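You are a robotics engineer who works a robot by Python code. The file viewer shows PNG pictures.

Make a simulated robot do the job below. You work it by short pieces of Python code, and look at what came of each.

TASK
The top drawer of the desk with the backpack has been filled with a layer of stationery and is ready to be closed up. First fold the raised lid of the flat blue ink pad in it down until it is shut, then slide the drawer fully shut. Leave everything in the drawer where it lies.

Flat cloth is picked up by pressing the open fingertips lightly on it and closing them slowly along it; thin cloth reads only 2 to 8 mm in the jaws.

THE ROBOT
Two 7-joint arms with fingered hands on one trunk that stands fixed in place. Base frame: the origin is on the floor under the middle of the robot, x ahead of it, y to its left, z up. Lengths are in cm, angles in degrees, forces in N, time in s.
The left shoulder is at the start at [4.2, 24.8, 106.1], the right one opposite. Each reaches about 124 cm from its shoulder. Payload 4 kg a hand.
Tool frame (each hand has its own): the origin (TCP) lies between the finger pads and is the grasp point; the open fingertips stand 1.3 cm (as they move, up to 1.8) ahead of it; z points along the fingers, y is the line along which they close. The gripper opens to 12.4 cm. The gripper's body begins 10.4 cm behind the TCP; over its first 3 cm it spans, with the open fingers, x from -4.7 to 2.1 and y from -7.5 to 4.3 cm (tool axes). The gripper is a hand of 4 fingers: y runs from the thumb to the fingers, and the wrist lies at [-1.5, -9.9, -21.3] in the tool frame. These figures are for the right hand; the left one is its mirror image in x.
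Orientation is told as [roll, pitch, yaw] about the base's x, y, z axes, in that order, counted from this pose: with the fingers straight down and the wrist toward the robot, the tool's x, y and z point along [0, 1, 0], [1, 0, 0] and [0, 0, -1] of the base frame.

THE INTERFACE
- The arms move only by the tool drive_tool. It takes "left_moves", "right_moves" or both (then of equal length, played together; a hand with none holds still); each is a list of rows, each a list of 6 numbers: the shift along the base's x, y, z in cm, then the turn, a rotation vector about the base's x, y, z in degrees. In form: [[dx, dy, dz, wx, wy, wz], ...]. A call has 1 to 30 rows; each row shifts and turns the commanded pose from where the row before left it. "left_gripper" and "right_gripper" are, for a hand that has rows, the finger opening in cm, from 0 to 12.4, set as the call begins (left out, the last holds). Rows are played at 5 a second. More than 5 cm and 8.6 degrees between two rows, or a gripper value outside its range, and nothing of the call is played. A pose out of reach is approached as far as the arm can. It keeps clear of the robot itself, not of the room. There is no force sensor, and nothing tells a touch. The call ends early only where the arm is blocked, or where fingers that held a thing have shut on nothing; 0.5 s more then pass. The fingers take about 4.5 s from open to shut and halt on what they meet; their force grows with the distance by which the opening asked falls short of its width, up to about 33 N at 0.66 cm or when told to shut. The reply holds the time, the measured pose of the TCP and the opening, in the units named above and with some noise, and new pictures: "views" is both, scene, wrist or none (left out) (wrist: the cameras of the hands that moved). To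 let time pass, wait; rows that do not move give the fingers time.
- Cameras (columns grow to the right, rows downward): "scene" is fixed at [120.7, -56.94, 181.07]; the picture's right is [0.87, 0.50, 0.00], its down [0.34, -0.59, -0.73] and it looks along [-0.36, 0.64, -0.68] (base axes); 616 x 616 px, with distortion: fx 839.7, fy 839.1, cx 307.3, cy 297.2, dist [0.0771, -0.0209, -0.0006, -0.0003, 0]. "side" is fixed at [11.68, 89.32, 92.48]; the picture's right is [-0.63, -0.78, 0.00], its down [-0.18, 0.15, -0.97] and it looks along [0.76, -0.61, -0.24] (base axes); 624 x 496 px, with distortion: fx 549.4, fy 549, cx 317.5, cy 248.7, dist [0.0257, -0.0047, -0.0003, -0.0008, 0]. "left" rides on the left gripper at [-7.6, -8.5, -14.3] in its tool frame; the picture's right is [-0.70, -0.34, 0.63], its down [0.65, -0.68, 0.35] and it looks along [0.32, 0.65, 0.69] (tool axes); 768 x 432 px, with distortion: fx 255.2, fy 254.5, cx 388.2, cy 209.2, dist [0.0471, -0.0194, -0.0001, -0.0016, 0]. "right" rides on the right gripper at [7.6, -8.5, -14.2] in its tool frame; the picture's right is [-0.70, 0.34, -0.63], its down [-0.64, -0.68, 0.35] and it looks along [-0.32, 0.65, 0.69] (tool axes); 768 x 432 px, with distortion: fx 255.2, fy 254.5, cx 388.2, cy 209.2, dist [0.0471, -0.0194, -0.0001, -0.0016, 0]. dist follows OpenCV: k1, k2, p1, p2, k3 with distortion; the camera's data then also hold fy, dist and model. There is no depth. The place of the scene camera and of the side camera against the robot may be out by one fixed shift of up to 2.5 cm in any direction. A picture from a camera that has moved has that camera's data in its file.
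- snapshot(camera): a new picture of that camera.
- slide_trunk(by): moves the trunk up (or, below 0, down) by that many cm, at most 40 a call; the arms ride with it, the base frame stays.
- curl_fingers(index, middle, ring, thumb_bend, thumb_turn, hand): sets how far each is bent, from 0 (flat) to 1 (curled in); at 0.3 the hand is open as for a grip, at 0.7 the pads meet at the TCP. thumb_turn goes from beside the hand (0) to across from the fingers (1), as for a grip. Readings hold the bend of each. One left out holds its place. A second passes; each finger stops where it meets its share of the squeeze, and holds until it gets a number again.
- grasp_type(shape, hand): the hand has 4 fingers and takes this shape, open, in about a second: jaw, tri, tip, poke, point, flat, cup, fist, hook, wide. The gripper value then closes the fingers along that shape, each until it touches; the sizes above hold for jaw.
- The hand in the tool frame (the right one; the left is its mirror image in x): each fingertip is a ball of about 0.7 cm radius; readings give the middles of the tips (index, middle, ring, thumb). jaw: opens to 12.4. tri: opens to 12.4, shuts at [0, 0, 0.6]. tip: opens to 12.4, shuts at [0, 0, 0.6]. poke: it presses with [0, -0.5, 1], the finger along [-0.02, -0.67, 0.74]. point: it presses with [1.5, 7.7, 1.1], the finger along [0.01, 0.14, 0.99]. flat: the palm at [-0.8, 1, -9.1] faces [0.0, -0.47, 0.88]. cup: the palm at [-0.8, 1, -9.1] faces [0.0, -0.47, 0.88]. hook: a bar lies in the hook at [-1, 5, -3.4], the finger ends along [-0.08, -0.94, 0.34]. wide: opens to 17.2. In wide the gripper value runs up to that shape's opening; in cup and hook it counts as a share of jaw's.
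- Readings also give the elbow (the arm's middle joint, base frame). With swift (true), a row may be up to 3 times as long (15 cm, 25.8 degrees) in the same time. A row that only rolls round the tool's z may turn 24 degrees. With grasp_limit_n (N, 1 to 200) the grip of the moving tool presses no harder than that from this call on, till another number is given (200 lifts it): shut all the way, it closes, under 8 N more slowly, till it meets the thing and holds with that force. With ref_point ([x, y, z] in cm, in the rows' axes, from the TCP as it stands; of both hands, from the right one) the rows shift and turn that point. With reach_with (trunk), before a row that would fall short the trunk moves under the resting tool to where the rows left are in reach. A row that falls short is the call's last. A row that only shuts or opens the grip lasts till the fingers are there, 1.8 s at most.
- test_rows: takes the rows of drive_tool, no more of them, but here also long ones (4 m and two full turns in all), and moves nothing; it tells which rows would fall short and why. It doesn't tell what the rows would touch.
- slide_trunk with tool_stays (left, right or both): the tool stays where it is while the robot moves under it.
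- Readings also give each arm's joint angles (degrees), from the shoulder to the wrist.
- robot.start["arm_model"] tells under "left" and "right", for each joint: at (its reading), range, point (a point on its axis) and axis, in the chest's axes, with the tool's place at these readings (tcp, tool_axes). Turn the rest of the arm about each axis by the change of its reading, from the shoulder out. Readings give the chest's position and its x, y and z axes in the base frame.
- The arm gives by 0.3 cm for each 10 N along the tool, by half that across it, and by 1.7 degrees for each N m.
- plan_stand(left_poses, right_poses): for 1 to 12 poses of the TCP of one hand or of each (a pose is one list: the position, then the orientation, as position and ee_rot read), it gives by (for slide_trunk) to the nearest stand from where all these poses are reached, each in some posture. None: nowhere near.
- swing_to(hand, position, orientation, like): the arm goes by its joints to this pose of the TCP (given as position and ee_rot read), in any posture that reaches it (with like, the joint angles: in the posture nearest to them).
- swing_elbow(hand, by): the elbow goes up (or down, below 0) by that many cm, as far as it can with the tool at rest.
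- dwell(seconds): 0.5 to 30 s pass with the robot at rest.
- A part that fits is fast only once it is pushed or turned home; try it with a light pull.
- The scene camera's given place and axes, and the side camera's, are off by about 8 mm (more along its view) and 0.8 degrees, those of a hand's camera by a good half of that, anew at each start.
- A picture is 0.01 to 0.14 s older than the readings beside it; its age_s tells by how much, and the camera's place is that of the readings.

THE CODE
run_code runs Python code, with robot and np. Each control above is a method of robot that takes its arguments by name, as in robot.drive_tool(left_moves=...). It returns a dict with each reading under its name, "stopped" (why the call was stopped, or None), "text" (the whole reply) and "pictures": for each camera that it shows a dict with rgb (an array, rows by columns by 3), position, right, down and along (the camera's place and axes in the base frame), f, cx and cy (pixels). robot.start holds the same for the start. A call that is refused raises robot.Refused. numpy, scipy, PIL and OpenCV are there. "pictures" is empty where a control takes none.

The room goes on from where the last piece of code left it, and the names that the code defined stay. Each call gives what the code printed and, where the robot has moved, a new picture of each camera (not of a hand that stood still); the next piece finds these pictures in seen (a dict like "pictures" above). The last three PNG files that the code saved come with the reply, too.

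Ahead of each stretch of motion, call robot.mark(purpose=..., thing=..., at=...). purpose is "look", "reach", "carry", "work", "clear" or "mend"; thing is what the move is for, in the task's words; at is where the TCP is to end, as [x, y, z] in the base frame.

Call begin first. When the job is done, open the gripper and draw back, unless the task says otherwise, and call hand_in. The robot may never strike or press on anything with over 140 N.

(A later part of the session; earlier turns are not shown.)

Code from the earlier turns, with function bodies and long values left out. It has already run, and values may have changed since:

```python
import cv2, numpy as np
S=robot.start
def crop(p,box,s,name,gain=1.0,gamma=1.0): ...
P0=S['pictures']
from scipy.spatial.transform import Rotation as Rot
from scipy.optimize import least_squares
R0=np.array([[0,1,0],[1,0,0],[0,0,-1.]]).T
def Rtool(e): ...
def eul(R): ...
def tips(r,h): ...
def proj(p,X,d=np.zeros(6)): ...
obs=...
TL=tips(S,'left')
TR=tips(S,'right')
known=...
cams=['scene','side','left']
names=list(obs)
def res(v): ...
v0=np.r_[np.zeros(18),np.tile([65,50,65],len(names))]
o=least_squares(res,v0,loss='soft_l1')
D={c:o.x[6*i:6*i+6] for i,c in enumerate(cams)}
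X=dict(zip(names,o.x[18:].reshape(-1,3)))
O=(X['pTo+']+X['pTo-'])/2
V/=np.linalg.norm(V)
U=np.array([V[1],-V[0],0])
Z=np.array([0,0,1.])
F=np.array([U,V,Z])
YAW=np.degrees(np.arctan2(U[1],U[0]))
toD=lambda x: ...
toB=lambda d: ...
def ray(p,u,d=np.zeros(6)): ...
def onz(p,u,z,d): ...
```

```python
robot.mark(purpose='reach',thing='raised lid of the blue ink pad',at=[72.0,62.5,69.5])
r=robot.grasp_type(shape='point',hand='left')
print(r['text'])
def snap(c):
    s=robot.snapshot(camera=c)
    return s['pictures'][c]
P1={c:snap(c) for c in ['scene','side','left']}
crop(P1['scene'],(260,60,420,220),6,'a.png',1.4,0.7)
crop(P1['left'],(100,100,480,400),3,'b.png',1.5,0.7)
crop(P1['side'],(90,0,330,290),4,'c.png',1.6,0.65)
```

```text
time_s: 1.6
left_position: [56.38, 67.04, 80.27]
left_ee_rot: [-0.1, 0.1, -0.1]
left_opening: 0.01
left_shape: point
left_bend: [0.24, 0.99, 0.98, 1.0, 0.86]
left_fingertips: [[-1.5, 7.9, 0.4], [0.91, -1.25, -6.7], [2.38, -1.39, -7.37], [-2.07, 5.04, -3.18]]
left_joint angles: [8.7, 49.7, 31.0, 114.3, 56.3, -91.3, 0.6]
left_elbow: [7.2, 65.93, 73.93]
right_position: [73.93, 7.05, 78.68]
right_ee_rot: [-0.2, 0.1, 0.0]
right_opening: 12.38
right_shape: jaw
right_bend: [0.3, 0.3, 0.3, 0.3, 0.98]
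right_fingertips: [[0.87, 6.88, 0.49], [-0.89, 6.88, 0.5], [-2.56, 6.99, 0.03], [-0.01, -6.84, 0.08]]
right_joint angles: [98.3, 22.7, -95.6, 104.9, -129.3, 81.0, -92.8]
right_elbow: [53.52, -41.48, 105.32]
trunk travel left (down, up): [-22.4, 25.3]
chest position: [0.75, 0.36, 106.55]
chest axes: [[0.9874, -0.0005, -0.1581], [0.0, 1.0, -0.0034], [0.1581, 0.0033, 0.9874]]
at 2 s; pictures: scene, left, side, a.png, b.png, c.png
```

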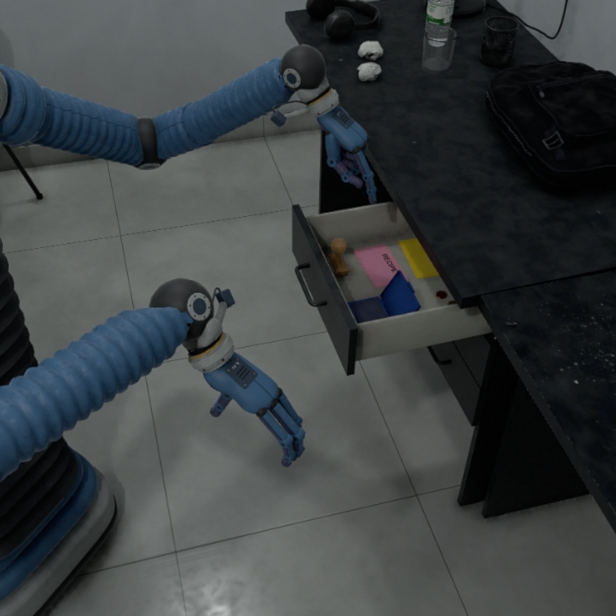

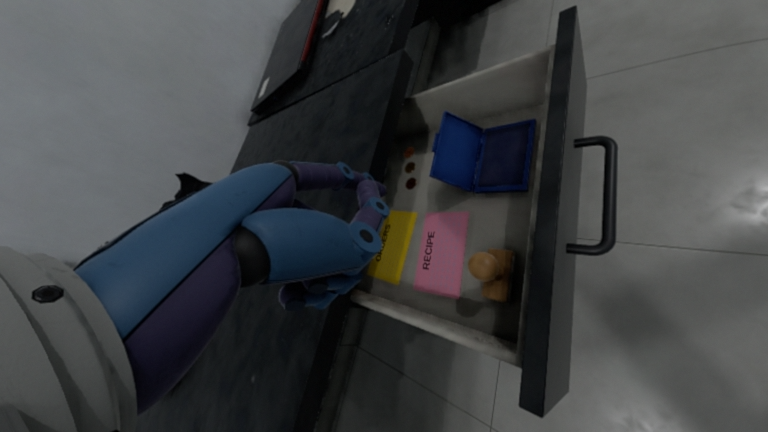

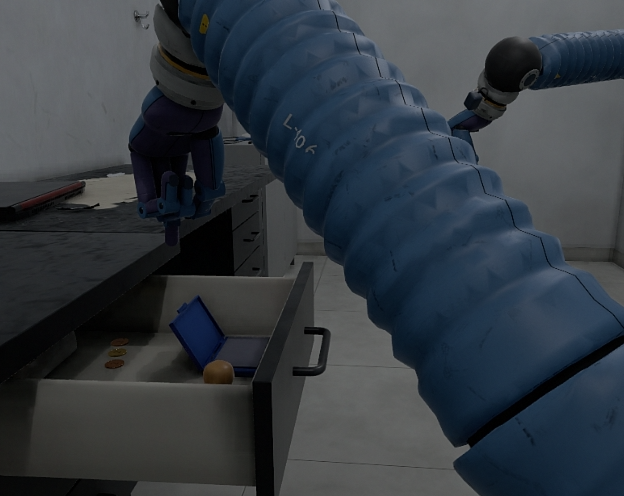

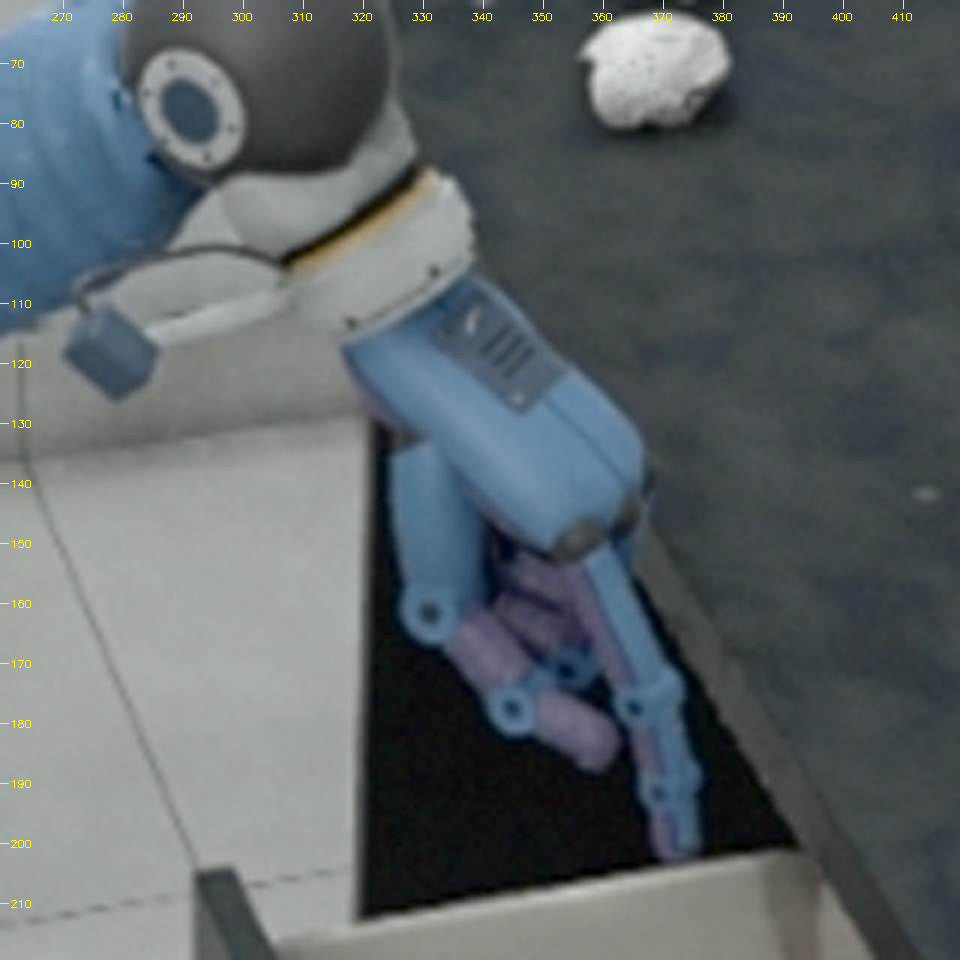

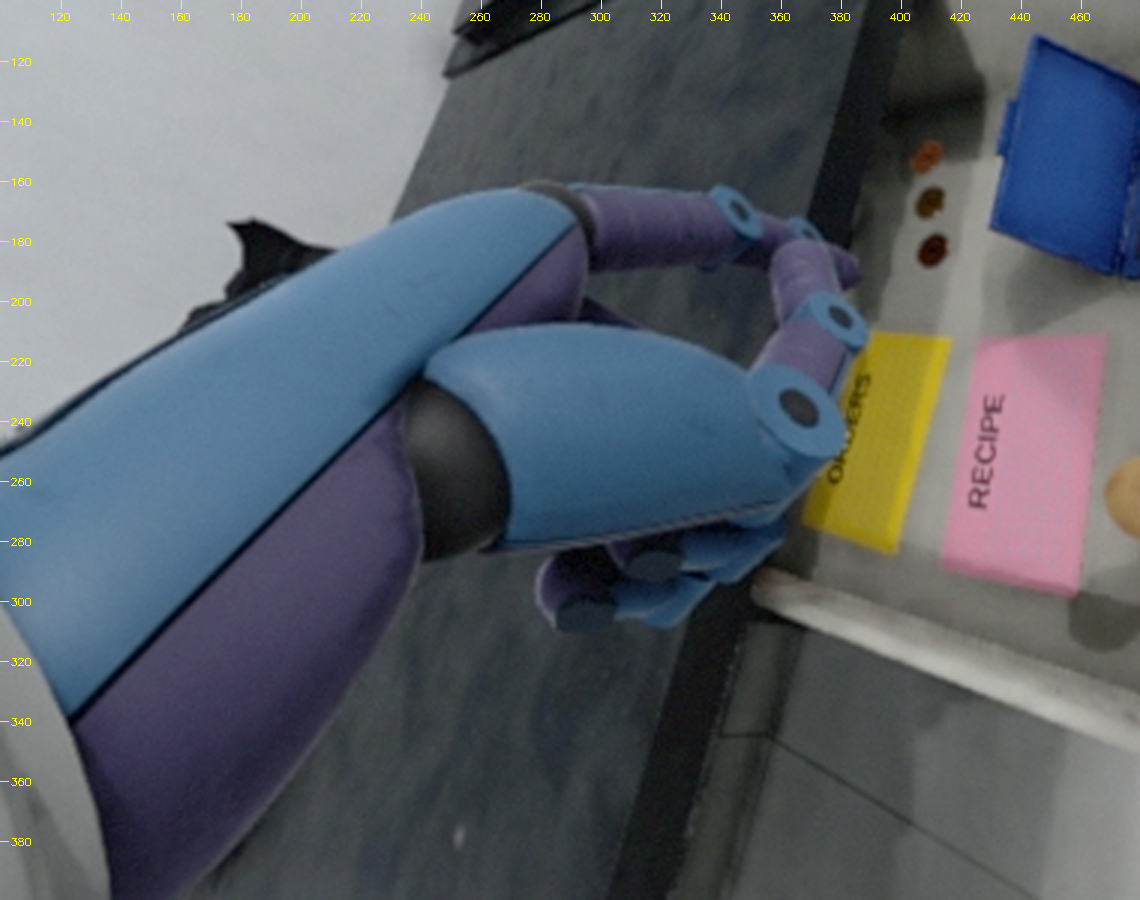

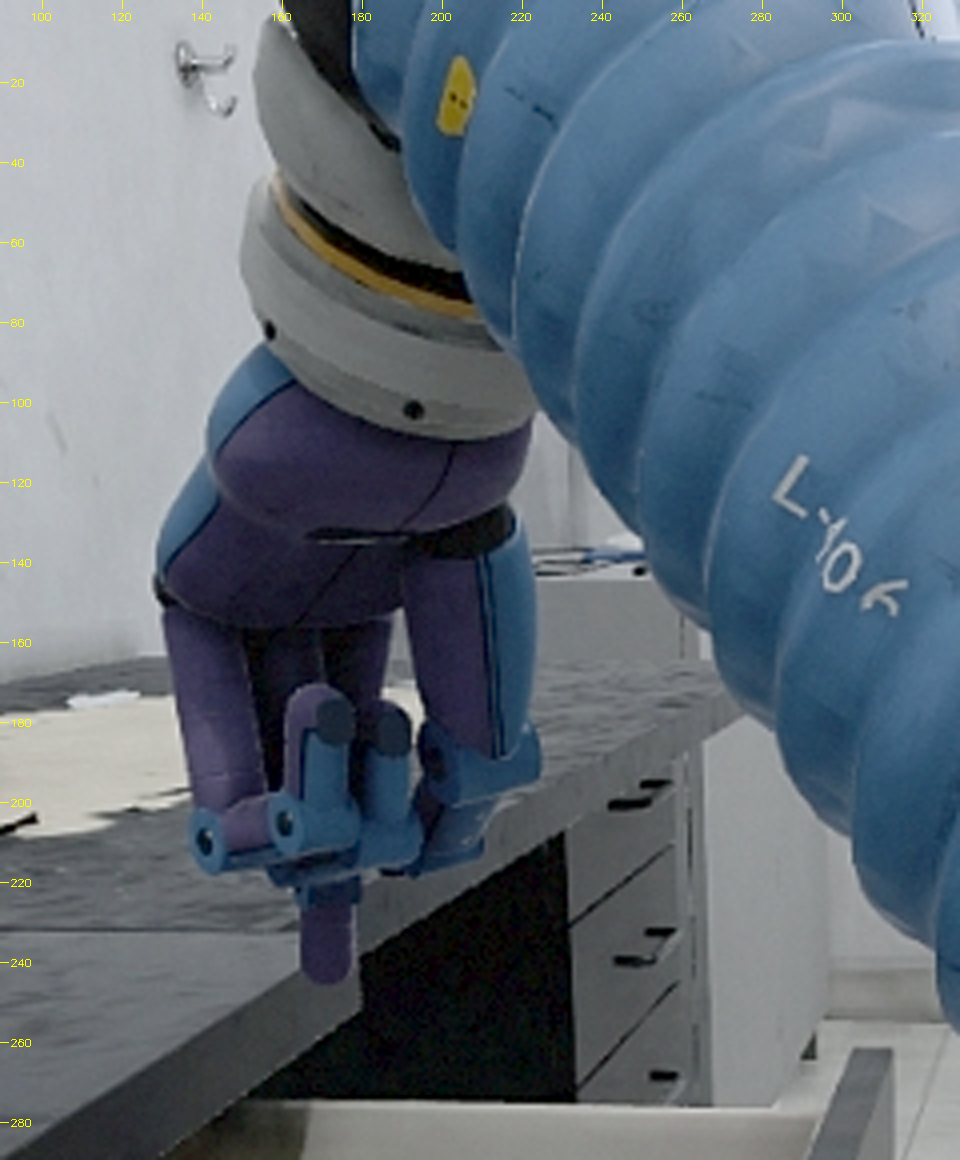

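```python
def tri(ob,P,DD=None):
    DD=DD or D
    A=np.zeros((3,3));b=np.zeros(3)
    for c,u in ob.items():
        o,d=ray(P[c],u,DD[c]);d=d/np.linalg.norm(d);M=np.eye(3)-np.outer(d,d);A+=M;b+=M@o
    return np.linalg.solve(A,b)
Rl=Rtool(r['left_ee_rot']);pl=np.array(r['left_position'])
for n,ob in dict(iPIP=dict(scene=(365.3,177.3),left=(345.7,169.5)),tIP=dict(scene=(345,177.7),left=(380,205.2)),tMCP=dict(scene=(331,161.5),left=(365.7,234.8)),iMCP=dict(scene=(356,148.8),left=(288,164)),iDIP=dict(scene=(369.3,191.7),left=(369,178))).items():
    print(n,(tri(ob,P1)-pl)@Rl)
TIP=np.array([-1.5,7.9,0.4])
def caps(a,b,ra,rb,n=5): return [np.r_[np.array(a)*(1-t)+np.array(b)*t,ra*(1-t)+rb*t] for t in np.linspace(0,1,n)]
IDX=np.array(caps(TIP,(-1.5,7.6,-2),.7,.9)+caps((-1.5,7.6,-2),(-1.4,6.5,-4.7),.9,1.05))
BODY=np.array(caps((-1.4,6.5,-4.7),(-1.2,3.6,-9.2),1.05,1.25)+caps((-2.07,5.04,-3.18),(-1.6,2,-3.6),.8,1.15)+caps((-1.6,2,-3.6),(-1,-1,-5.6),1.15,1.5)+caps((-1,-1,-5.6),(-.6,-2,-11),1.5,1.8)
 +caps((1,3.5,-9.3),(1,2,-3.4),1.25,1.1)+caps((1,2,-3.4),(.9,-.8,-4),1.1,1)+caps((3.4,3.3,-9.6),(3,2,-4),1.3,1.1)+caps((3,2,-4),(2.5,-.9,-4.6),1.1,1)
 +caps((-.7,3,-9.8),(-.3,-3,-14.5),1.7,2.2)+caps((3,3,-9.8),(2.7,-3,-14.5),1.7,2.2)+[[1.5,-5.5,-17,4.6],[1.5,-9.9,-21.3,5],[-7.9,-9.2,-15,2.5]])
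boxes=dict(desk=([20.8,-20.6,72.1],[90,100,74.9]),panel=([0,-19.2,58.7],[1.5,19.2,71.2]),fwall=([1.5,-17.5,59],[2.7,17.5,69.4]),swall=([1.5,-17.5,59],[50,-16.2,69.4]),swall2=([1.5,16.2,59],[50,17.5,69.4]),stamp=([5.3,5.5,60],[9.1,12.5,68.5]))
def clear(R,tip,sph,boxes=boxes):
    c=np.array(tip)+(sph[:,:3]-TIP)@(F@R).T;out={}
    for n,(a,b) in boxes.items():
        out[n]=round(float((np.linalg.norm(np.maximum(np.maximum(np.array(a)-c,c-np.array(b)),0),axis=1)-sph[:,3]).min()),1)
    return out
H=np.array([12.5,0,61.4])
def lidclear(R,tip,sph,th):
    c=np.array(tip)+(sph[:,:3]-TIP)@(F@R).T-H;t=np.radians(th)
    q=np.c_[c@[-np.cos(t),0,np.sin(t)],c[:,1],c@[np.sin(t),0,np.cos(t)]];m=9
    for a,b in [([0,-13.5,-.2],[7.4,-2.5,.4]),([7.4,-9.6,-.1],[8.1,-6.4,.2])]:
        m=min(m,(np.linalg.norm(np.maximum(np.maximum(np.array(a)-q,q-np.array(b)),0),axis=1)-sph[:,3]).min())
    return round(float(m),2)
ALL=np.r_[IDX,BODY];out=[]
for yaw in range(-45,31,15):
  for roll in range(-20,31,10):
    for pitch in range(-20,41,10):
        R=Rtool([roll,pitch,yaw])
        a=clear(R,[18,-8,66.2],ALL);b=clear(R,[7,-8,62.3],ALL);l=lidclear(R,[17.2,-8,66.3],BODY,122)
        out.append((min(min(a.values()),min(b.values())),l,roll,pitch,yaw,min(a.values()),min(b.values()),(F@R@[0,.14,.99]).round(2)))
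for x in sorted(out,key=lambda x:-x[0])[:30]: print(x)
print([x for x in out if x[2:5]==(0,0,0)])
crop(P1['side'],(160,285,270,385),10,'a.png',2,0.7)
```

```text
iPIP [-2.1   6.51 -4.84]
tIP [-2.82  2.49 -3.73]
tMCP [-2.57 -0.83 -6.19]
iMCP [-1.53  3.82 -9.77]
iDIP [-2.11  7.58 -1.86]
(0.1, 1.78, 30, 40, -30, 0.2, 0.1, array([ 0.38,  0.55, -0.75]))
(0.1, 1.51, 20, 40, 15, 0.1, 0.3, array([-0.24,  0.54, -0.8 ]))
(-0.0, 1.74, 0, 30, 15, -0.0, 0.1, array([-0.32,  0.19, -0.93]))
(0.0, 1.45, 20, 40, 30, 0.0, 0.4, array([-0.38,  0.46, -0.8 ]))
(-0.0, 1.3, 30, 40, 30, 0.5, -0.0, array([-0.29,  0.6 , -0.75]))
(-0.1, 1.71, 20, 20, -30, -0.1, 0.1, array([ 0.29,  0.26, -0.92]))
(-0.1, 1.81, 20, 30, -15, 0.2, -0.1, array([ 0.13,  0.46, -0.88]))
(-0.1, 1.65, 30, 40, -15, 0.5, -0.1, array([ 0.22,  0.63, -0.75]))
(-0.1, 1.74, 10, 30, 0, -0.1, 0.1, array([-0.13,  0.38, -0.91]))
(-0.2, 1.91, 30, 30, -30, 0.5, -0.2, array([ 0.41,  0.42, -0.81]))
(-0.2, 1.72, 10, 20, -15, -0.2, -0.1, array([ 0.05,  0.26, -0.96]))
(-0.2, 1.61, 20, 40, 0, -0.2, 0.4, array([-0.09,  0.59, -0.8 ]))
(-0.3, 1.4, 30, 10, -45, -0.1, -0.3, array([ 0.5 , -0.  , -0.87]))
(-0.3, 1.58, 30, 20, -45, -0.1, -0.3, array([ 0.5 ,  0.15, -0.85]))
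(-0.3, 1.63, 30, 40, 0, 0.6, -0.3, array([ 0.05,  0.66, -0.75]))
(-0.3, 1.7, 10, 30, 15, 0.5, -0.3, array([-0.22,  0.34, -0.91]))
(-0.3, 1.43, 30, 40, 15, 0.6, -0.3, array([-0.12,  0.65, -0.75]))
(-0.3, 1.73, 0, 30, 30, 0.4, -0.3, array([-0.36,  0.11, -0.93]))
(-0.4, 1.75, 30, 30, -45, -0.0, -0.4, array([ 0.5 ,  0.3 , -0.81]))
(-0.4, 1.86, 30, 40, -45, -0.0, -0.4, array([ 0.51,  0.43, -0.75]))
(-0.4, 1.78, 20, 30, -30, -0.4, 0.7, array([ 0.25,  0.41, -0.88]))
(-0.5, 1.33, 10, 0, -30, -0.5, -0.1, array([ 0.2 , -0.1 , -0.97]))
(-0.5, 1.7, 20, 40, -15, -0.5, 0.7, array([ 0.06,  0.59, -0.8 ]))
(-0.5, 1.7, 0, 20, 0, -0.1, -0.5, array([-0.14,  0.15, -0.98]))
(-0.5, 1.77, 20, 30, 0, 0.8, -0.5, array([ 0.01,  0.48, -0.88]))
(-0.5, 1.64, 10, 40, 15, -0.5, 0.8, array([-0.35,  0.42, -0.84]))
(-0.5, 1.64, 10, 30, 30, 0.8, -0.5, array([-0.3 ,  0.27, -0.91]))
(-0.6, -0.38, 20, -20, -45, -0.5, -0.6, array([ 0.33, -0.46, -0.83]))
(-0.6, 1.58, 20, 10, -30, 0.2, -0.6, array([ 0.32,  0.1 , -0.94]))
(-0.6, 1.46, 0, 10, -15, -0.6, -0.4, array([-0.02,  0.03, -1.  ]))
[(-1.6, 1.61, 0, 0, 0, 1.5, -1.6, array([ 0.1 , -0.1 , -0.99]))]
at 2 s; pictures: a.png
```

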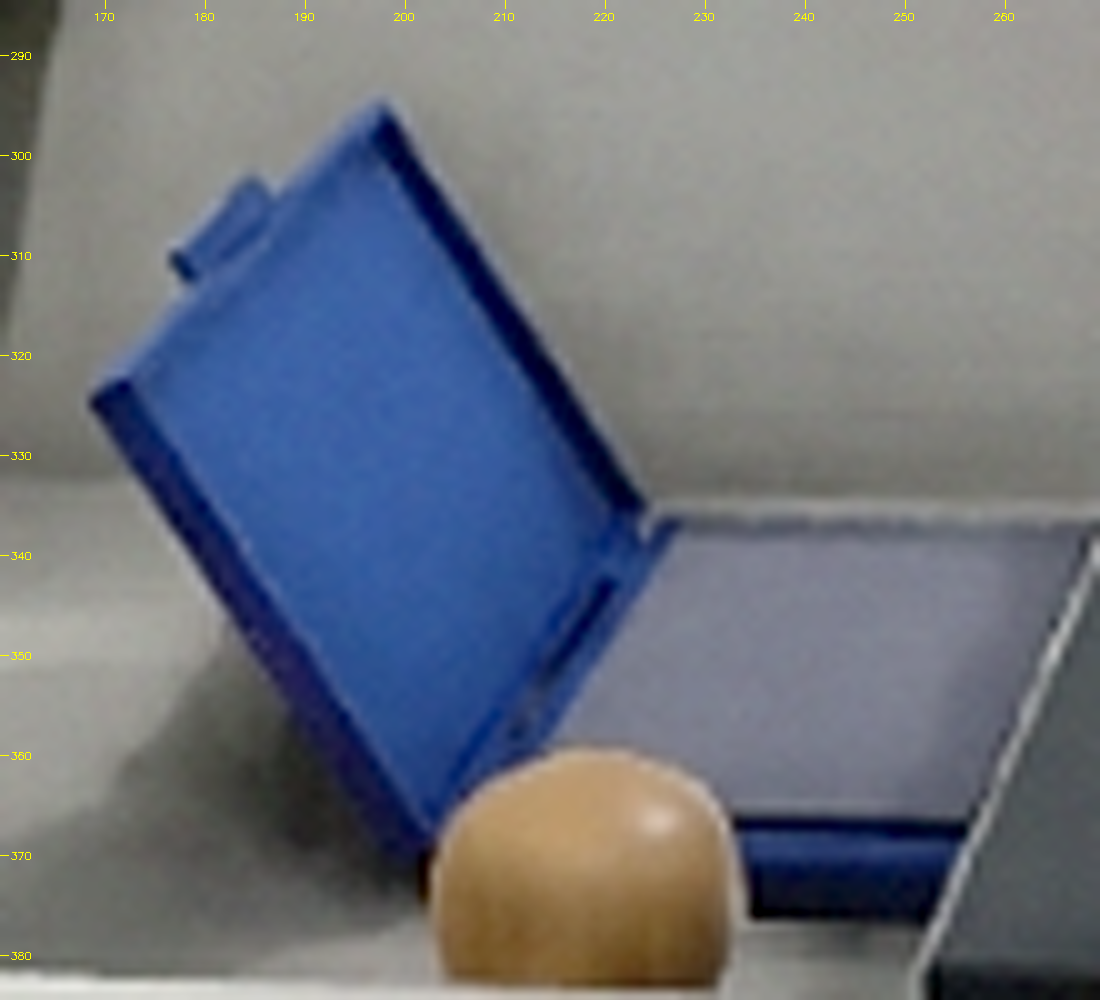

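```python
BODY=np.array(caps((-1.4,6.5,-4.7),(-1.1,3.7,-9.5),1.05,1.25)+caps((-2.07,5.04,-3.18),(-1.8,2.4,-3.7),.8,1.15)+caps((-1.8,2.4,-3.7),(-1.3,-.9,-6.1),1.15,1.5)+caps((-1.3,-.9,-6.1),(-.6,-2,-11),1.5,1.8)
 +caps((1,3.5,-9.3),(1,2,-3.4),1.25,1.1)+caps((1,2,-3.4),(.9,-.8,-4),1.1,1)+caps((3.4,3.3,-9.6),(3,2,-4),1.3,1.1)+caps((3,2,-4),(2.5,-.9,-4.6),1.1,1)
 +caps((-.7,3,-9.8),(-.3,-3,-14.5),1.7,2.2)+caps((3,3,-9.8),(2.7,-3,-14.5),1.7,2.2)+[[1.5,-5.5,-17,4.6],[1.5,-9.9,-21.3,5],[-7.9,-9.2,-15,2.5]])
ALL=np.r_[IDX,BODY]
def ori(yaw,tv=0,tu=0): # tv>0: top of the hand leans to the desk
    return (Rot.from_rotvec(V*tv,degrees=True)*Rot.from_rotvec(U*tu,degrees=True)*Rot.from_rotvec(Z*yaw,degrees=True)).as_matrix()@R0
for a in [(0,0,0),(0,-5,0),(10,0,0),(15,0,0),(15,5,0),(10,0,10)]:
    R=ori(*a);print('start',a,clear(R,[18.5,-8,67],ALL),lidclear(R,[18.5,-8,67],IDX,122),lidclear(R,[17.8,-8,67],BODY,122))
for a in [(0,20,0),(0,25,0),(0,30,0),(-10,20,0),(-15,15,0),(-15,20,0),(-20,15,0),(-25,10,0),(-10,20,10)]:
    R=ori(*a);print('end',a,eul(R),clear(R,[6.8,-8,62.2],ALL),lidclear(R,[6.8,-8,62.2],BODY,0))
cur={'p':np.array(S['left_position']),'R':Rtool([0,0,0])}
def rows_for(ws,c=None):
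    c=c or cur;p,R=c['p'],c['R'];rows=[]
    for tip,Rn in ws:
        pn=toB(tip)-Rn@TIP
        rows.append([float(x) for x in np.r_[pn-p,Rot.from_matrix(Rn@R.T).as_rotvec(degrees=True)]]);p,R=pn,Rn
    return rows,dict(p=p,R=R)
ws=[([18.5,-8,70],ori(5)),([18.5,-8,67],ori(5)),([13.6,-8,68.4],ori(0,5)),([6.8,-8,62.2],ori(-10,22))]
t=robot.test_rows(left_moves=rows_for(ws)[0]);print(t['text'])
def onv(p,u,v,d):
    o,r_=ray(p,u,d);o=toD(o);r_=F@r_;return o+r_*(v-o[1])/r_[1]
for u,v in [((471.8,425.5),-19.15),((480,386.5),-19.15),((489.8,345.5),-19.15),((450.8,361),-5.8),((478.5,424),-19.15)]: print(onv(P0['scene'],u,v,D['scene']))
print(toD(onz(P0['scene'],(459.5,505),0,D['scene'])))
```

```text
start (0, 0, 0) {'desk': 1.1, 'panel': 8.7, 'fwall': 9.2, 'swall': 7.5, 'swall2': 14.3, 'stamp': 7.1} 0.64 1.8
start (0, -5, 0) {'desk': 1.8, 'panel': 7.2, 'fwall': 8.5, 'swall': 7.5, 'swall2': 14.2, 'stamp': 6.7} 0.52 1.79
start (10, 0, 0) {'desk': 2.2, 'panel': 8.7, 'fwall': 8.2, 'swall': 7.5, 'swall2': 15.0, 'stamp': 6.7} 0.62 1.94
start (15, 0, 0) {'desk': 2.3, 'panel': 8.4, 'fwall': 7.8, 'swall': 7.5, 'swall2': 15.4, 'stamp': 6.6} 0.61 1.99
start (15, 5, 0) {'desk': 1.9, 'panel': 9.1, 'fwall': 8.6, 'swall': 7.5, 'swall2': 15.5, 'stamp': 7.1} 0.72 2.01
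start (10, 0, 10) {'desk': 2.2, 'panel': 9.0, 'fwall': 8.6, 'swall': 7.1, 'swall2': 16.2, 'stamp': 8.1} 0.62 2.07
end (0, 20, 0) [-14.76  13.65  -1.78] {'desk': 8.9, 'panel': 0.5, 'fwall': -0.4, 'swall': 7.5, 'swall2': 12.4, 'stamp': 3.4} 3.67
end (0, 25, 0) [-18.65  16.96  -2.8 ] {'desk': 8.1, 'panel': 1.2, 'fwall': 0.3, 'swall': 7.5, 'swall2': 12.4, 'stamp': 3.4} 3.73
end (0, 30, 0) [-22.68  20.18  -4.09] {'desk': 7.4, 'panel': 1.9, 'fwall': 1.0, 'swall': 7.5, 'swall2': 12.3, 'stamp': 3.4} 3.75
end (-10, 20, 0) [-16.86  10.92 -11.62] {'desk': 7.9, 'panel': 1.6, 'fwall': 0.5, 'swall': 7.5, 'swall2': 11.1, 'stamp': 3.0} 3.35
end (-15, 15, 0) [-13.23   7.13 -15.83] {'desk': 8.1, 'panel': 1.6, 'fwall': 0.4, 'swall': 7.5, 'swall2': 10.7, 'stamp': 2.9} 3.22
end (-15, 20, 0) [-17.72   9.43 -16.47] {'desk': 7.3, 'panel': 2.2, 'fwall': 1.0, 'swall': 7.5, 'swall2': 10.6, 'stamp': 2.9} 3.18
end (-20, 15, 0) [-13.79   5.96 -20.72] {'desk': 7.6, 'panel': 2.3, 'fwall': 1.1, 'swall': 7.5, 'swall2': 10.3, 'stamp': 2.8} 3.09
end (-25, 10, 0) [ -9.49   3.18 -25.26] {'desk': 7.9, 'panel': 2.3, 'fwall': 1.1, 'swall': 7.5, 'swall2': 10.1, 'stamp': 2.9} 3.05
end (-10, 20, 10) [-11.86  18.98 -13.76] {'desk': 7.5, 'panel': 2.0, 'fwall': 1.1, 'swall': 7.1, 'swall2': 14.7, 'stamp': 4.0} 3.95
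every row is in reach
left fingertips at the last pose, as now bent (base frame): [[70.0, 52.1, 62.4], [63.5, 58.1, 70.1], [63.7, 59.7, 70.3], [68.1, 53.0, 66.4]]
[ 29.86 -19.15  32.52]
[ 29.75 -19.15  45.62]
[ 29.89 -19.15  58.01]
[29.88 -5.8  39.34]
[ 31.46 -19.15  32.48]
[ 31.64 -18.69  -0.  ]
at 2 s; pictures: scene, side
```

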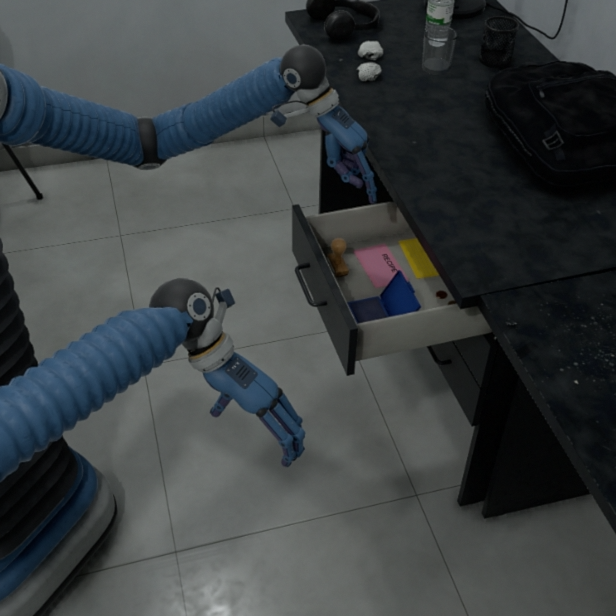

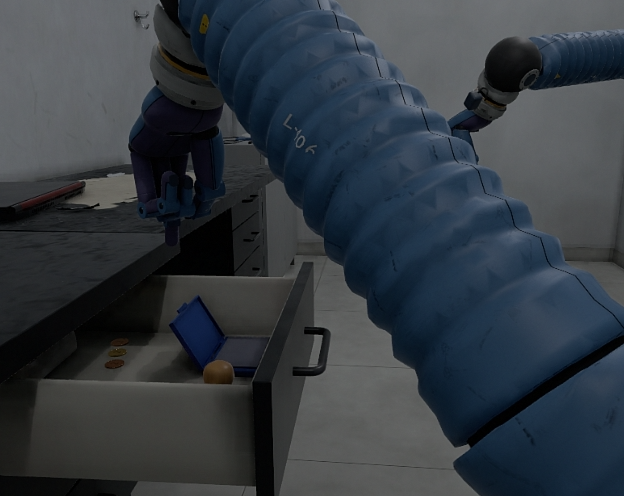

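```python
from scipy.spatial.transform import Slerp
def curtip(c=None):
    c=c or cur;return toD(c['p']+c['R']@TIP)
def slerp(Ra,Rb,t): return Slerp([0,1],Rot.from_matrix([Ra,Rb]))(float(np.clip(t,0,1))).as_matrix()
def bez(ps,t):
    ps=[np.array(p,float) for p in ps]
    while len(ps)>1: ps=[a*(1-t)+b*t for a,b in zip(ps,ps[1:])]
    return ps[0]
ease=lambda t:t*t*(3-2*t)
def go(ws,**k):
    global cur,r
    rows,c=rows_for(ws)
    r=robot.drive_tool(left_moves=rows,**k);cur=c
    print('stopped',r['stopped']);print('\n'.join(l for l in r['text'].split('\n') if not l.startswith('right')))
    print('tip',toD(tips(r,'left')[0]),'cmd',curtip(),'tcp err',np.array(r['left_position'])-cur['p'],eul(cur['R']))
def tcp(w): return [round(float(x),1) for x in toB(w[0])-w[1]@TIP]
RA=ori(6,0,3)
t0=curtip();n=10
ws=[(bez([t0,[16,-4,78],[18.3,-8,75],[18.4,-8,70]],ease(i/n)),slerp(cur['R'],RA,ease(min(1,1.2*i/n)))) for i in range(1,n+1)]
cl=[min(clear(R,p,ALL).values()) for p,R in ws];print(cl)
assert min(cl)>1.2
robot.mark(purpose='reach',thing='raised lid of the blue ink pad',at=tcp(ws[-1]))
go(ws)
P2={c:snap(c) for c in ['scene','side','left']};r2=r
for c in P2: print(c,proj(P2[c],tips(r,'left')[[0,3]],D[c]))
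crop(P2['scene'],(340,200,480,340),7,'a.png',1.4,0.7)
crop(P2['left'],(330,100,570,320),5,'b.png',1.5,0.7)
crop(P2['side'],(120,210,290,390),6,'c.png',1.6,0.65)
```

```text
[8.7, 7.8, 6.5, 5.0, 3.6, 2.6, 2.1, 1.8, 1.7, 1.7]
stopped None
time_s: 4.9
left_position: [70.14, 60.95, 71.01]
left_ee_rot: [2.3, 2.1, 5.9]
left_opening: 0.01
left_shape: point
left_bend: [0.25, 1.0, 1.0, 1.0, 0.89]
left_fingertips: [[-1.57, 7.6, 0.48], [0.86, -1.21, -6.94], [2.35, -1.33, -7.58], [-1.91, 4.78, -3.02]]
left_joint angles: [24.1, 46.5, 5.5, 103.3, 40.5, -84.0, 9.9]
left_elbow: [16.85, 62.68, 72.92]
left joints allow a turn about the tool's z of: [190.0, -70.0]
trunk travel left (down, up): [-22.4, 25.3]
chest position: [0.78, 0.44, 106.54]
chest axes: [[0.9873, -0.0005, -0.1587], [0.0, 1.0, -0.003], [0.1587, 0.003, 0.9873]]
tip [17.96 -8.07 70.19] cmd [18.4 -8.  70. ] tcp err [ 0.04 -0.25  0.28] [2.29 1.94 6.04]
scene [[418.45 275.32]
 [406.15 259.18]]
side [[171.2  287.87]
 [183.54 265.05]]
left [[381.72 191.45]
 [366.93 193.92]]
at 5 s; pictures: scene, left, side, a.png, b.png, c.png
```

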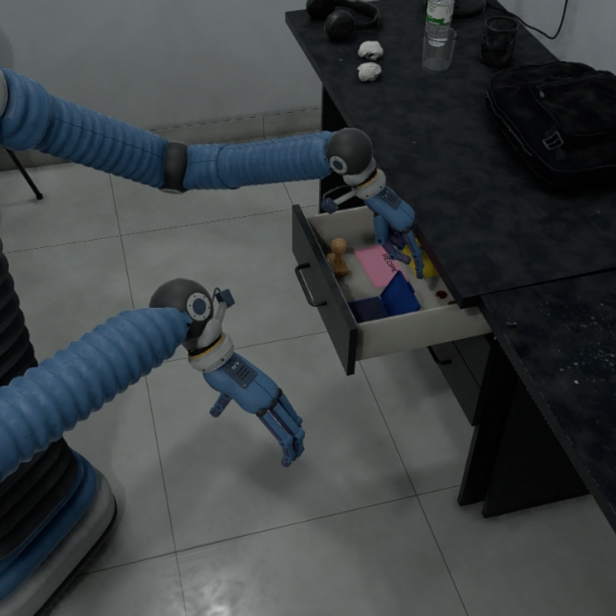

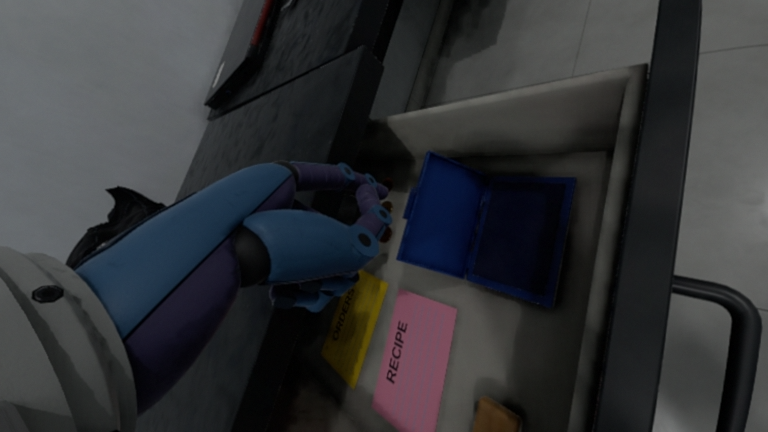

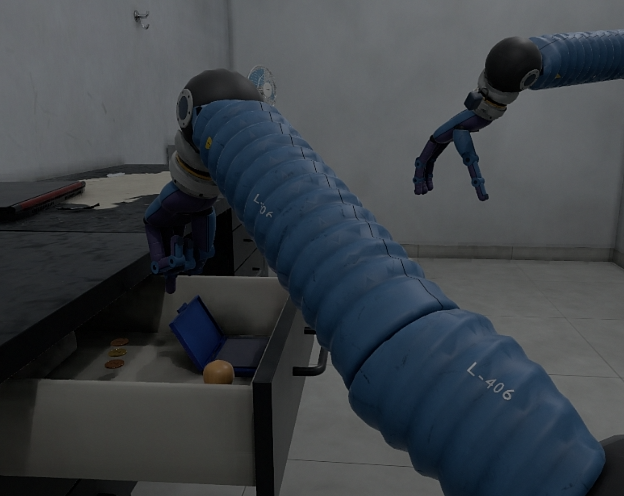

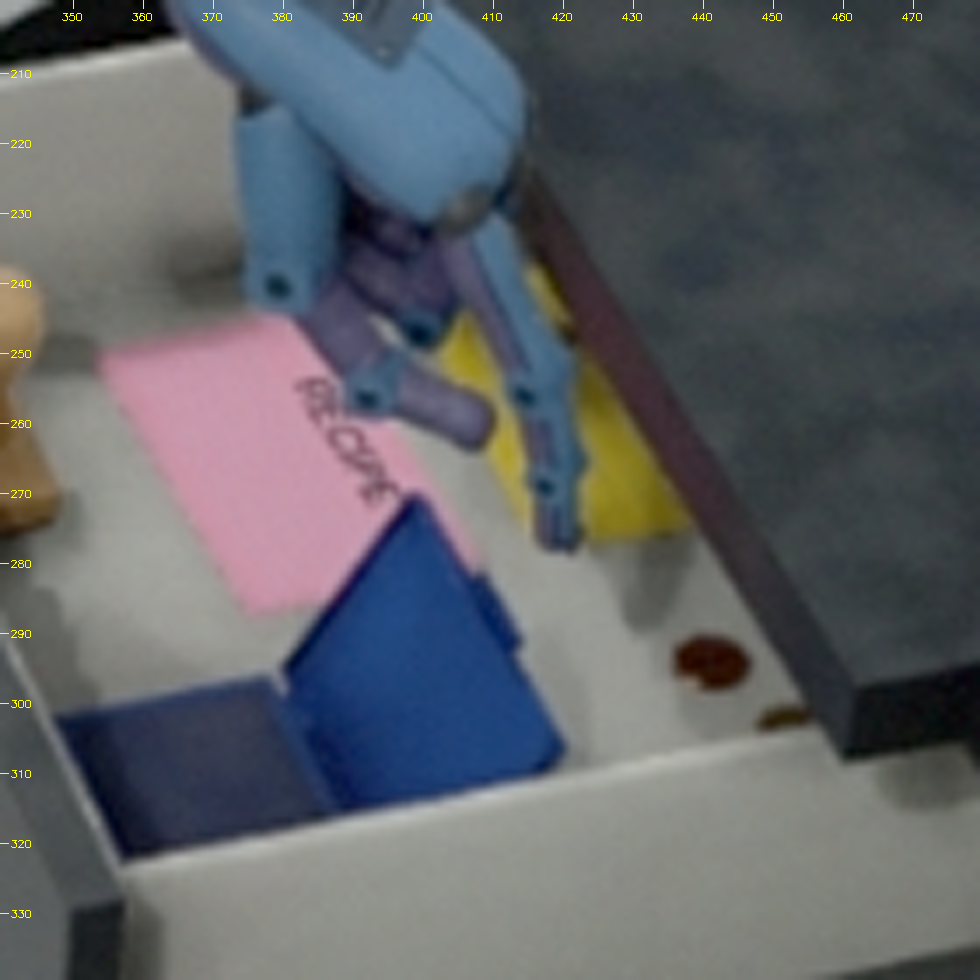

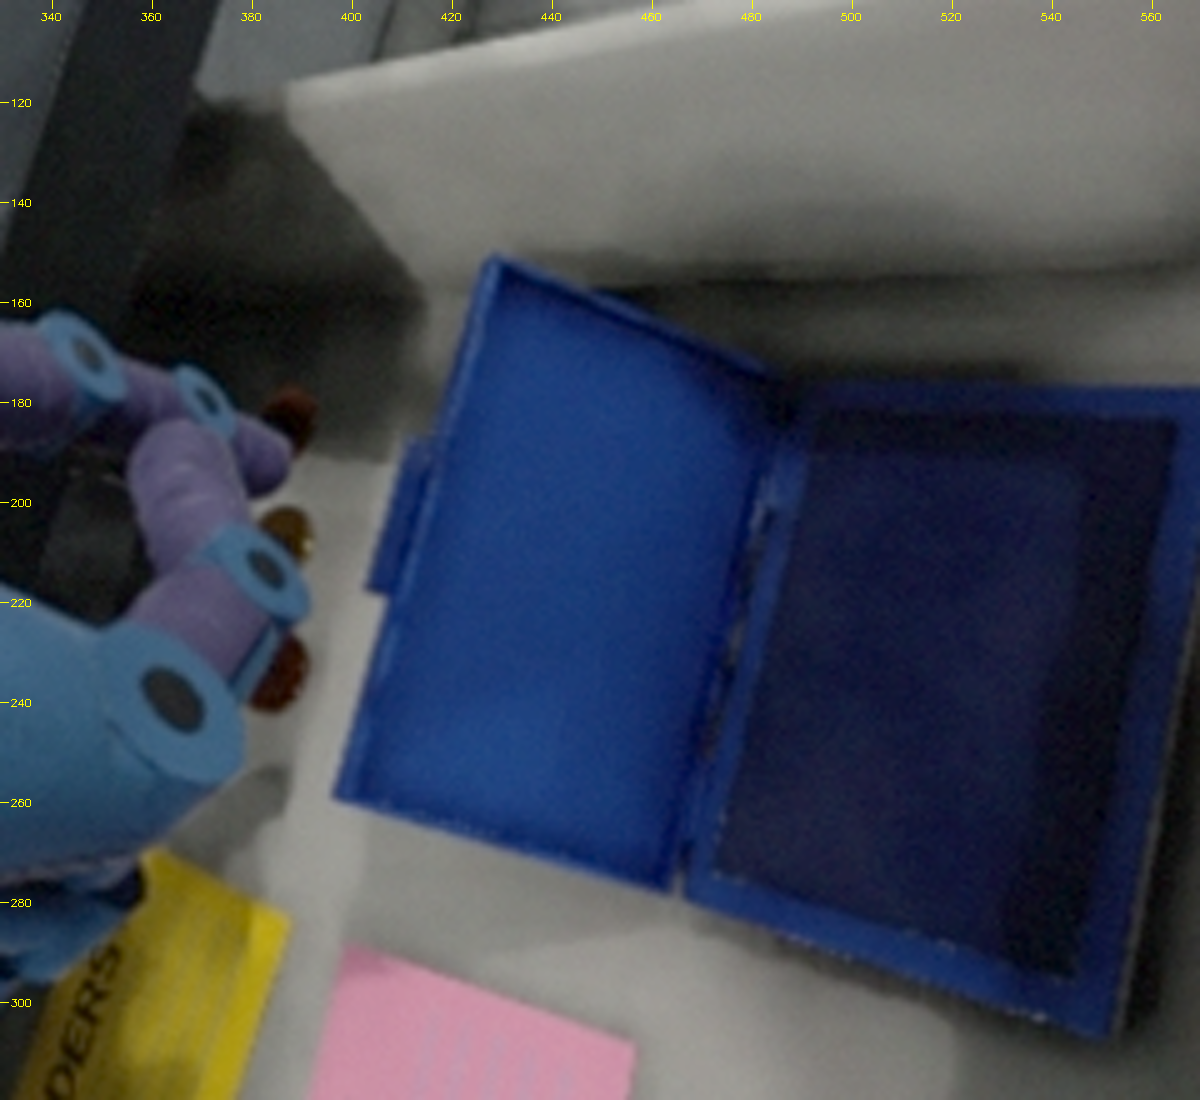

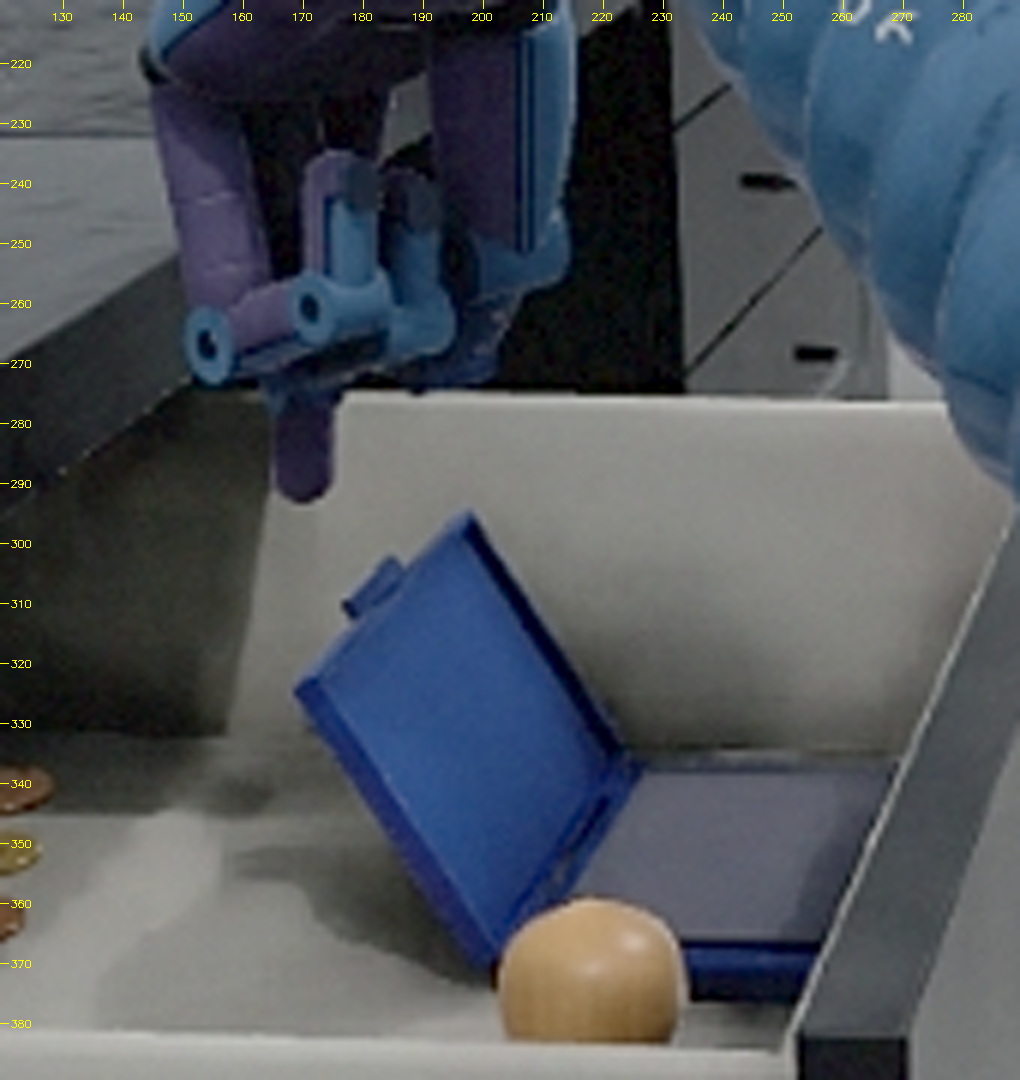

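```python
for n,ob in {'tip':dict(scene=(419.2,275),side=(170,288),left=(381.5,191.5)),
 'tab+':dict(scene=(408.7,281.3),side=(176.8,310.3),left=(403,217.5)),
 'tab-':dict(scene=(414.3,291.5),side=(185,302.2),left=(410.7,187.3)),
 'lid+back':dict(scene=(399.5,270),side=(168.6,324.7),left=(396,259)),
 'lid+hingeback':dict(side=(199.5,371),left=(461,277.5)),
 'bh+':dict(scene=(378.3,296.2),left=(467,278.5)),
 'bh-':dict(side=(225.7,336.5),left=(489,176)),
 'coin1':dict(scene=(441.3,293.9),side=(113.8,363.5),left=(385,234))}.items(): print(n,toD(tri(ob,P2)))
PP={'a':P0['left'],'b':P2['left']};DD={'a':D['left'],'b':D['left']}
print('bf+',toD(tri(dict(a=(527.3,189.5),b=(551.5,306.5)),PP,DD)),'bf-',toD(tri(dict(a=(535.3,118.7),b=(576.5,177.5)),PP,DD)))
for u in [(245,366.7),(245,370.5),(245,376)]: print(onv(P2['side'],u,-2.5,D['side']))
print(onv(P2['side'],(215,350),-8,D['side']))
s=robot.snapshot(camera='side');print({k:v for k,v in s.items() if k.startswith('left')})
```

```text
tip [18.09 -8.06 70.17]
tab+ [16.82 -6.48 67.59]
tab- [16.77 -9.56 67.65]
lid+back [16.51 -2.49 67.23]
lid+hingeback [12.98 -2.53 61.03]
bh+ [12.27 -2.62 61.17]
bh- [ 12.41 -13.42  61.18]
coin1 [25.29 -4.99 60.48]
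bf+ [ 5.21 -2.54 60.99] bf- [  5.16 -13.35  61.2 ]
[ 7.1  -2.5  61.83]
[ 7.11 -2.5  61.31]
[ 7.14 -2.5  60.55]
[12.43 -8.   61.45]
{}
at 5 s; pictures: none, as the robot has not moved
```

```python
TIP=np.array([-1.57,7.6,0.48])
IDX=np.array(caps(TIP,(-1.5,7.4,-1.9),.7,.9)+caps((-1.5,7.4,-1.9),(-1.4,6.4,-4.7),.9,1.05));ALL=np.r_[IDX,BODY]
H=np.array([12.4,-8,61.35])
RB=ori(-14,22,6)
def arc(th):
    t=np.radians(th);d=np.array([-np.cos(t),0,np.sin(t)]);n=np.array([np.sin(t),0,np.cos(t)])
    if th>=90: p=H+7.6*d+.62*n+[.7,0,-1.1]
    else: p=H+(5.5+1.0*th/90)*d+1.32*n
    return p,slerp(RA,RB,(116-th)/106)
t0=curtip();print(t0)
ws=[([18.25,-8,69.2],RA),([18.3,-8,68.1],RA),([18.25,-8,67.0],RA),([17.95,-8,66.5],RA)]+[arc(th) for th in range(120,59,-5)]
for p,R in ws+[arc(th) for th in range(55,-1,-5)]: 
    c=clear(R,p,ALL);print(np.array(p),min(c,key=c.get),min(c.values()))
assert min(min(clear(R,p,ALL).values()) for p,R in ws)>1.1
robot.mark(purpose='work',thing='raised lid of the blue ink pad',at=tcp(arc(0)))
go(ws)
def look():
    P={c:snap(c) for c in ['scene','side','left']}
    crop(P['scene'],(320,210,460,350),7,'a.png',1.4,0.7)
    crop(P['left'],(300,100,540,320),5,'b.png',1.5,0.7)
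    crop(P['side'],(140,220,310,400),6,'c.png',1.6,0.65)
    return P
P3=look()
```

```text
[18.13 -7.86 69.93]
[18.25 -8.   69.2 ] desk 1.8
[18.3 -8.  68.1] desk 2.0
[18.25 -8.   67.  ] desk 1.9
[17.95 -8.   66.5 ] desk 2.0
[17.44 -8.   66.52] desk 2.5
[16.87 -8.   66.88] desk 3.1
[16.28 -8.   67.18] desk 3.5
[15.67 -8.   67.43] desk 3.9
[15.03 -8.   67.63] desk 4.3
[14.38 -8.   67.77] desk 4.7
[13.72 -8.   67.85] desk 5.1
[13.15 -8.   67.88] desk 5.3
[12.59 -8.   67.87] desk 5.6
[12.04 -8.   67.81] desk 5.8
[11.49 -8.   67.7 ] panel 5.7
[10.97 -8.   67.55] fwall 5.3
[10.46 -8.   67.35] fwall 4.9
[ 9.98 -8.   67.11] fwall 4.5
[ 9.52 -8.   66.84] fwall 4.2
[ 9.09 -8.   66.53] fwall 3.8
[ 8.69 -8.   66.18] fwall 3.5
[ 8.33 -8.   65.81] fwall 3.1
[ 8.01 -8.   65.41] fwall 2.9
[ 7.72 -8.   64.99] fwall 2.6
[ 7.47 -8.   64.55] fwall 2.5
[ 7.27 -8.   64.09] fwall 2.3
[ 7.1  -8.   63.62] fwall 2.3
[ 6.98 -8.   63.15] fwall 2.1
[ 6.9  -8.   62.67] fwall 2.0
stopped None
time_s: 8.7
left_position: [65.42, 57.01, 69.16]
left_ee_rot: [-7.0, 9.8, -5.6]
left_opening: 0.01
left_shape: point
left_bend: [0.25, 1.0, 1.0, 1.0, 0.89]
left_fingertips: [[-1.57, 7.6, 0.48], [0.86, -1.21, -6.94], [2.35, -1.33, -7.58], [-1.91, 4.78, -3.02]]
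left_joint angles: [21.4, 46.7, 7.4, 103.8, 55.0, -89.7, 4.1]
left_elbow: [15.14, 62.95, 72.3]
left joints allow a turn about the tool's z of: [180.0, -160.0]
trunk travel left (down, up): [-22.4, 25.3]
chest position: [0.77, 0.44, 106.54]
chest axes: [[0.9873, -0.0005, -0.1587], [0.0, 1.0, -0.003], [0.1587, 0.003, 0.9873]]
tip [10.4  -8.13 67.59] cmd [10.46 -8.   67.35] tcp err [ 0.04 -0.15  0.19] [-6.97 10.14 -5.7 ]
at 9 s; pictures: scene, left, side, a.png, b.png, c.png
```

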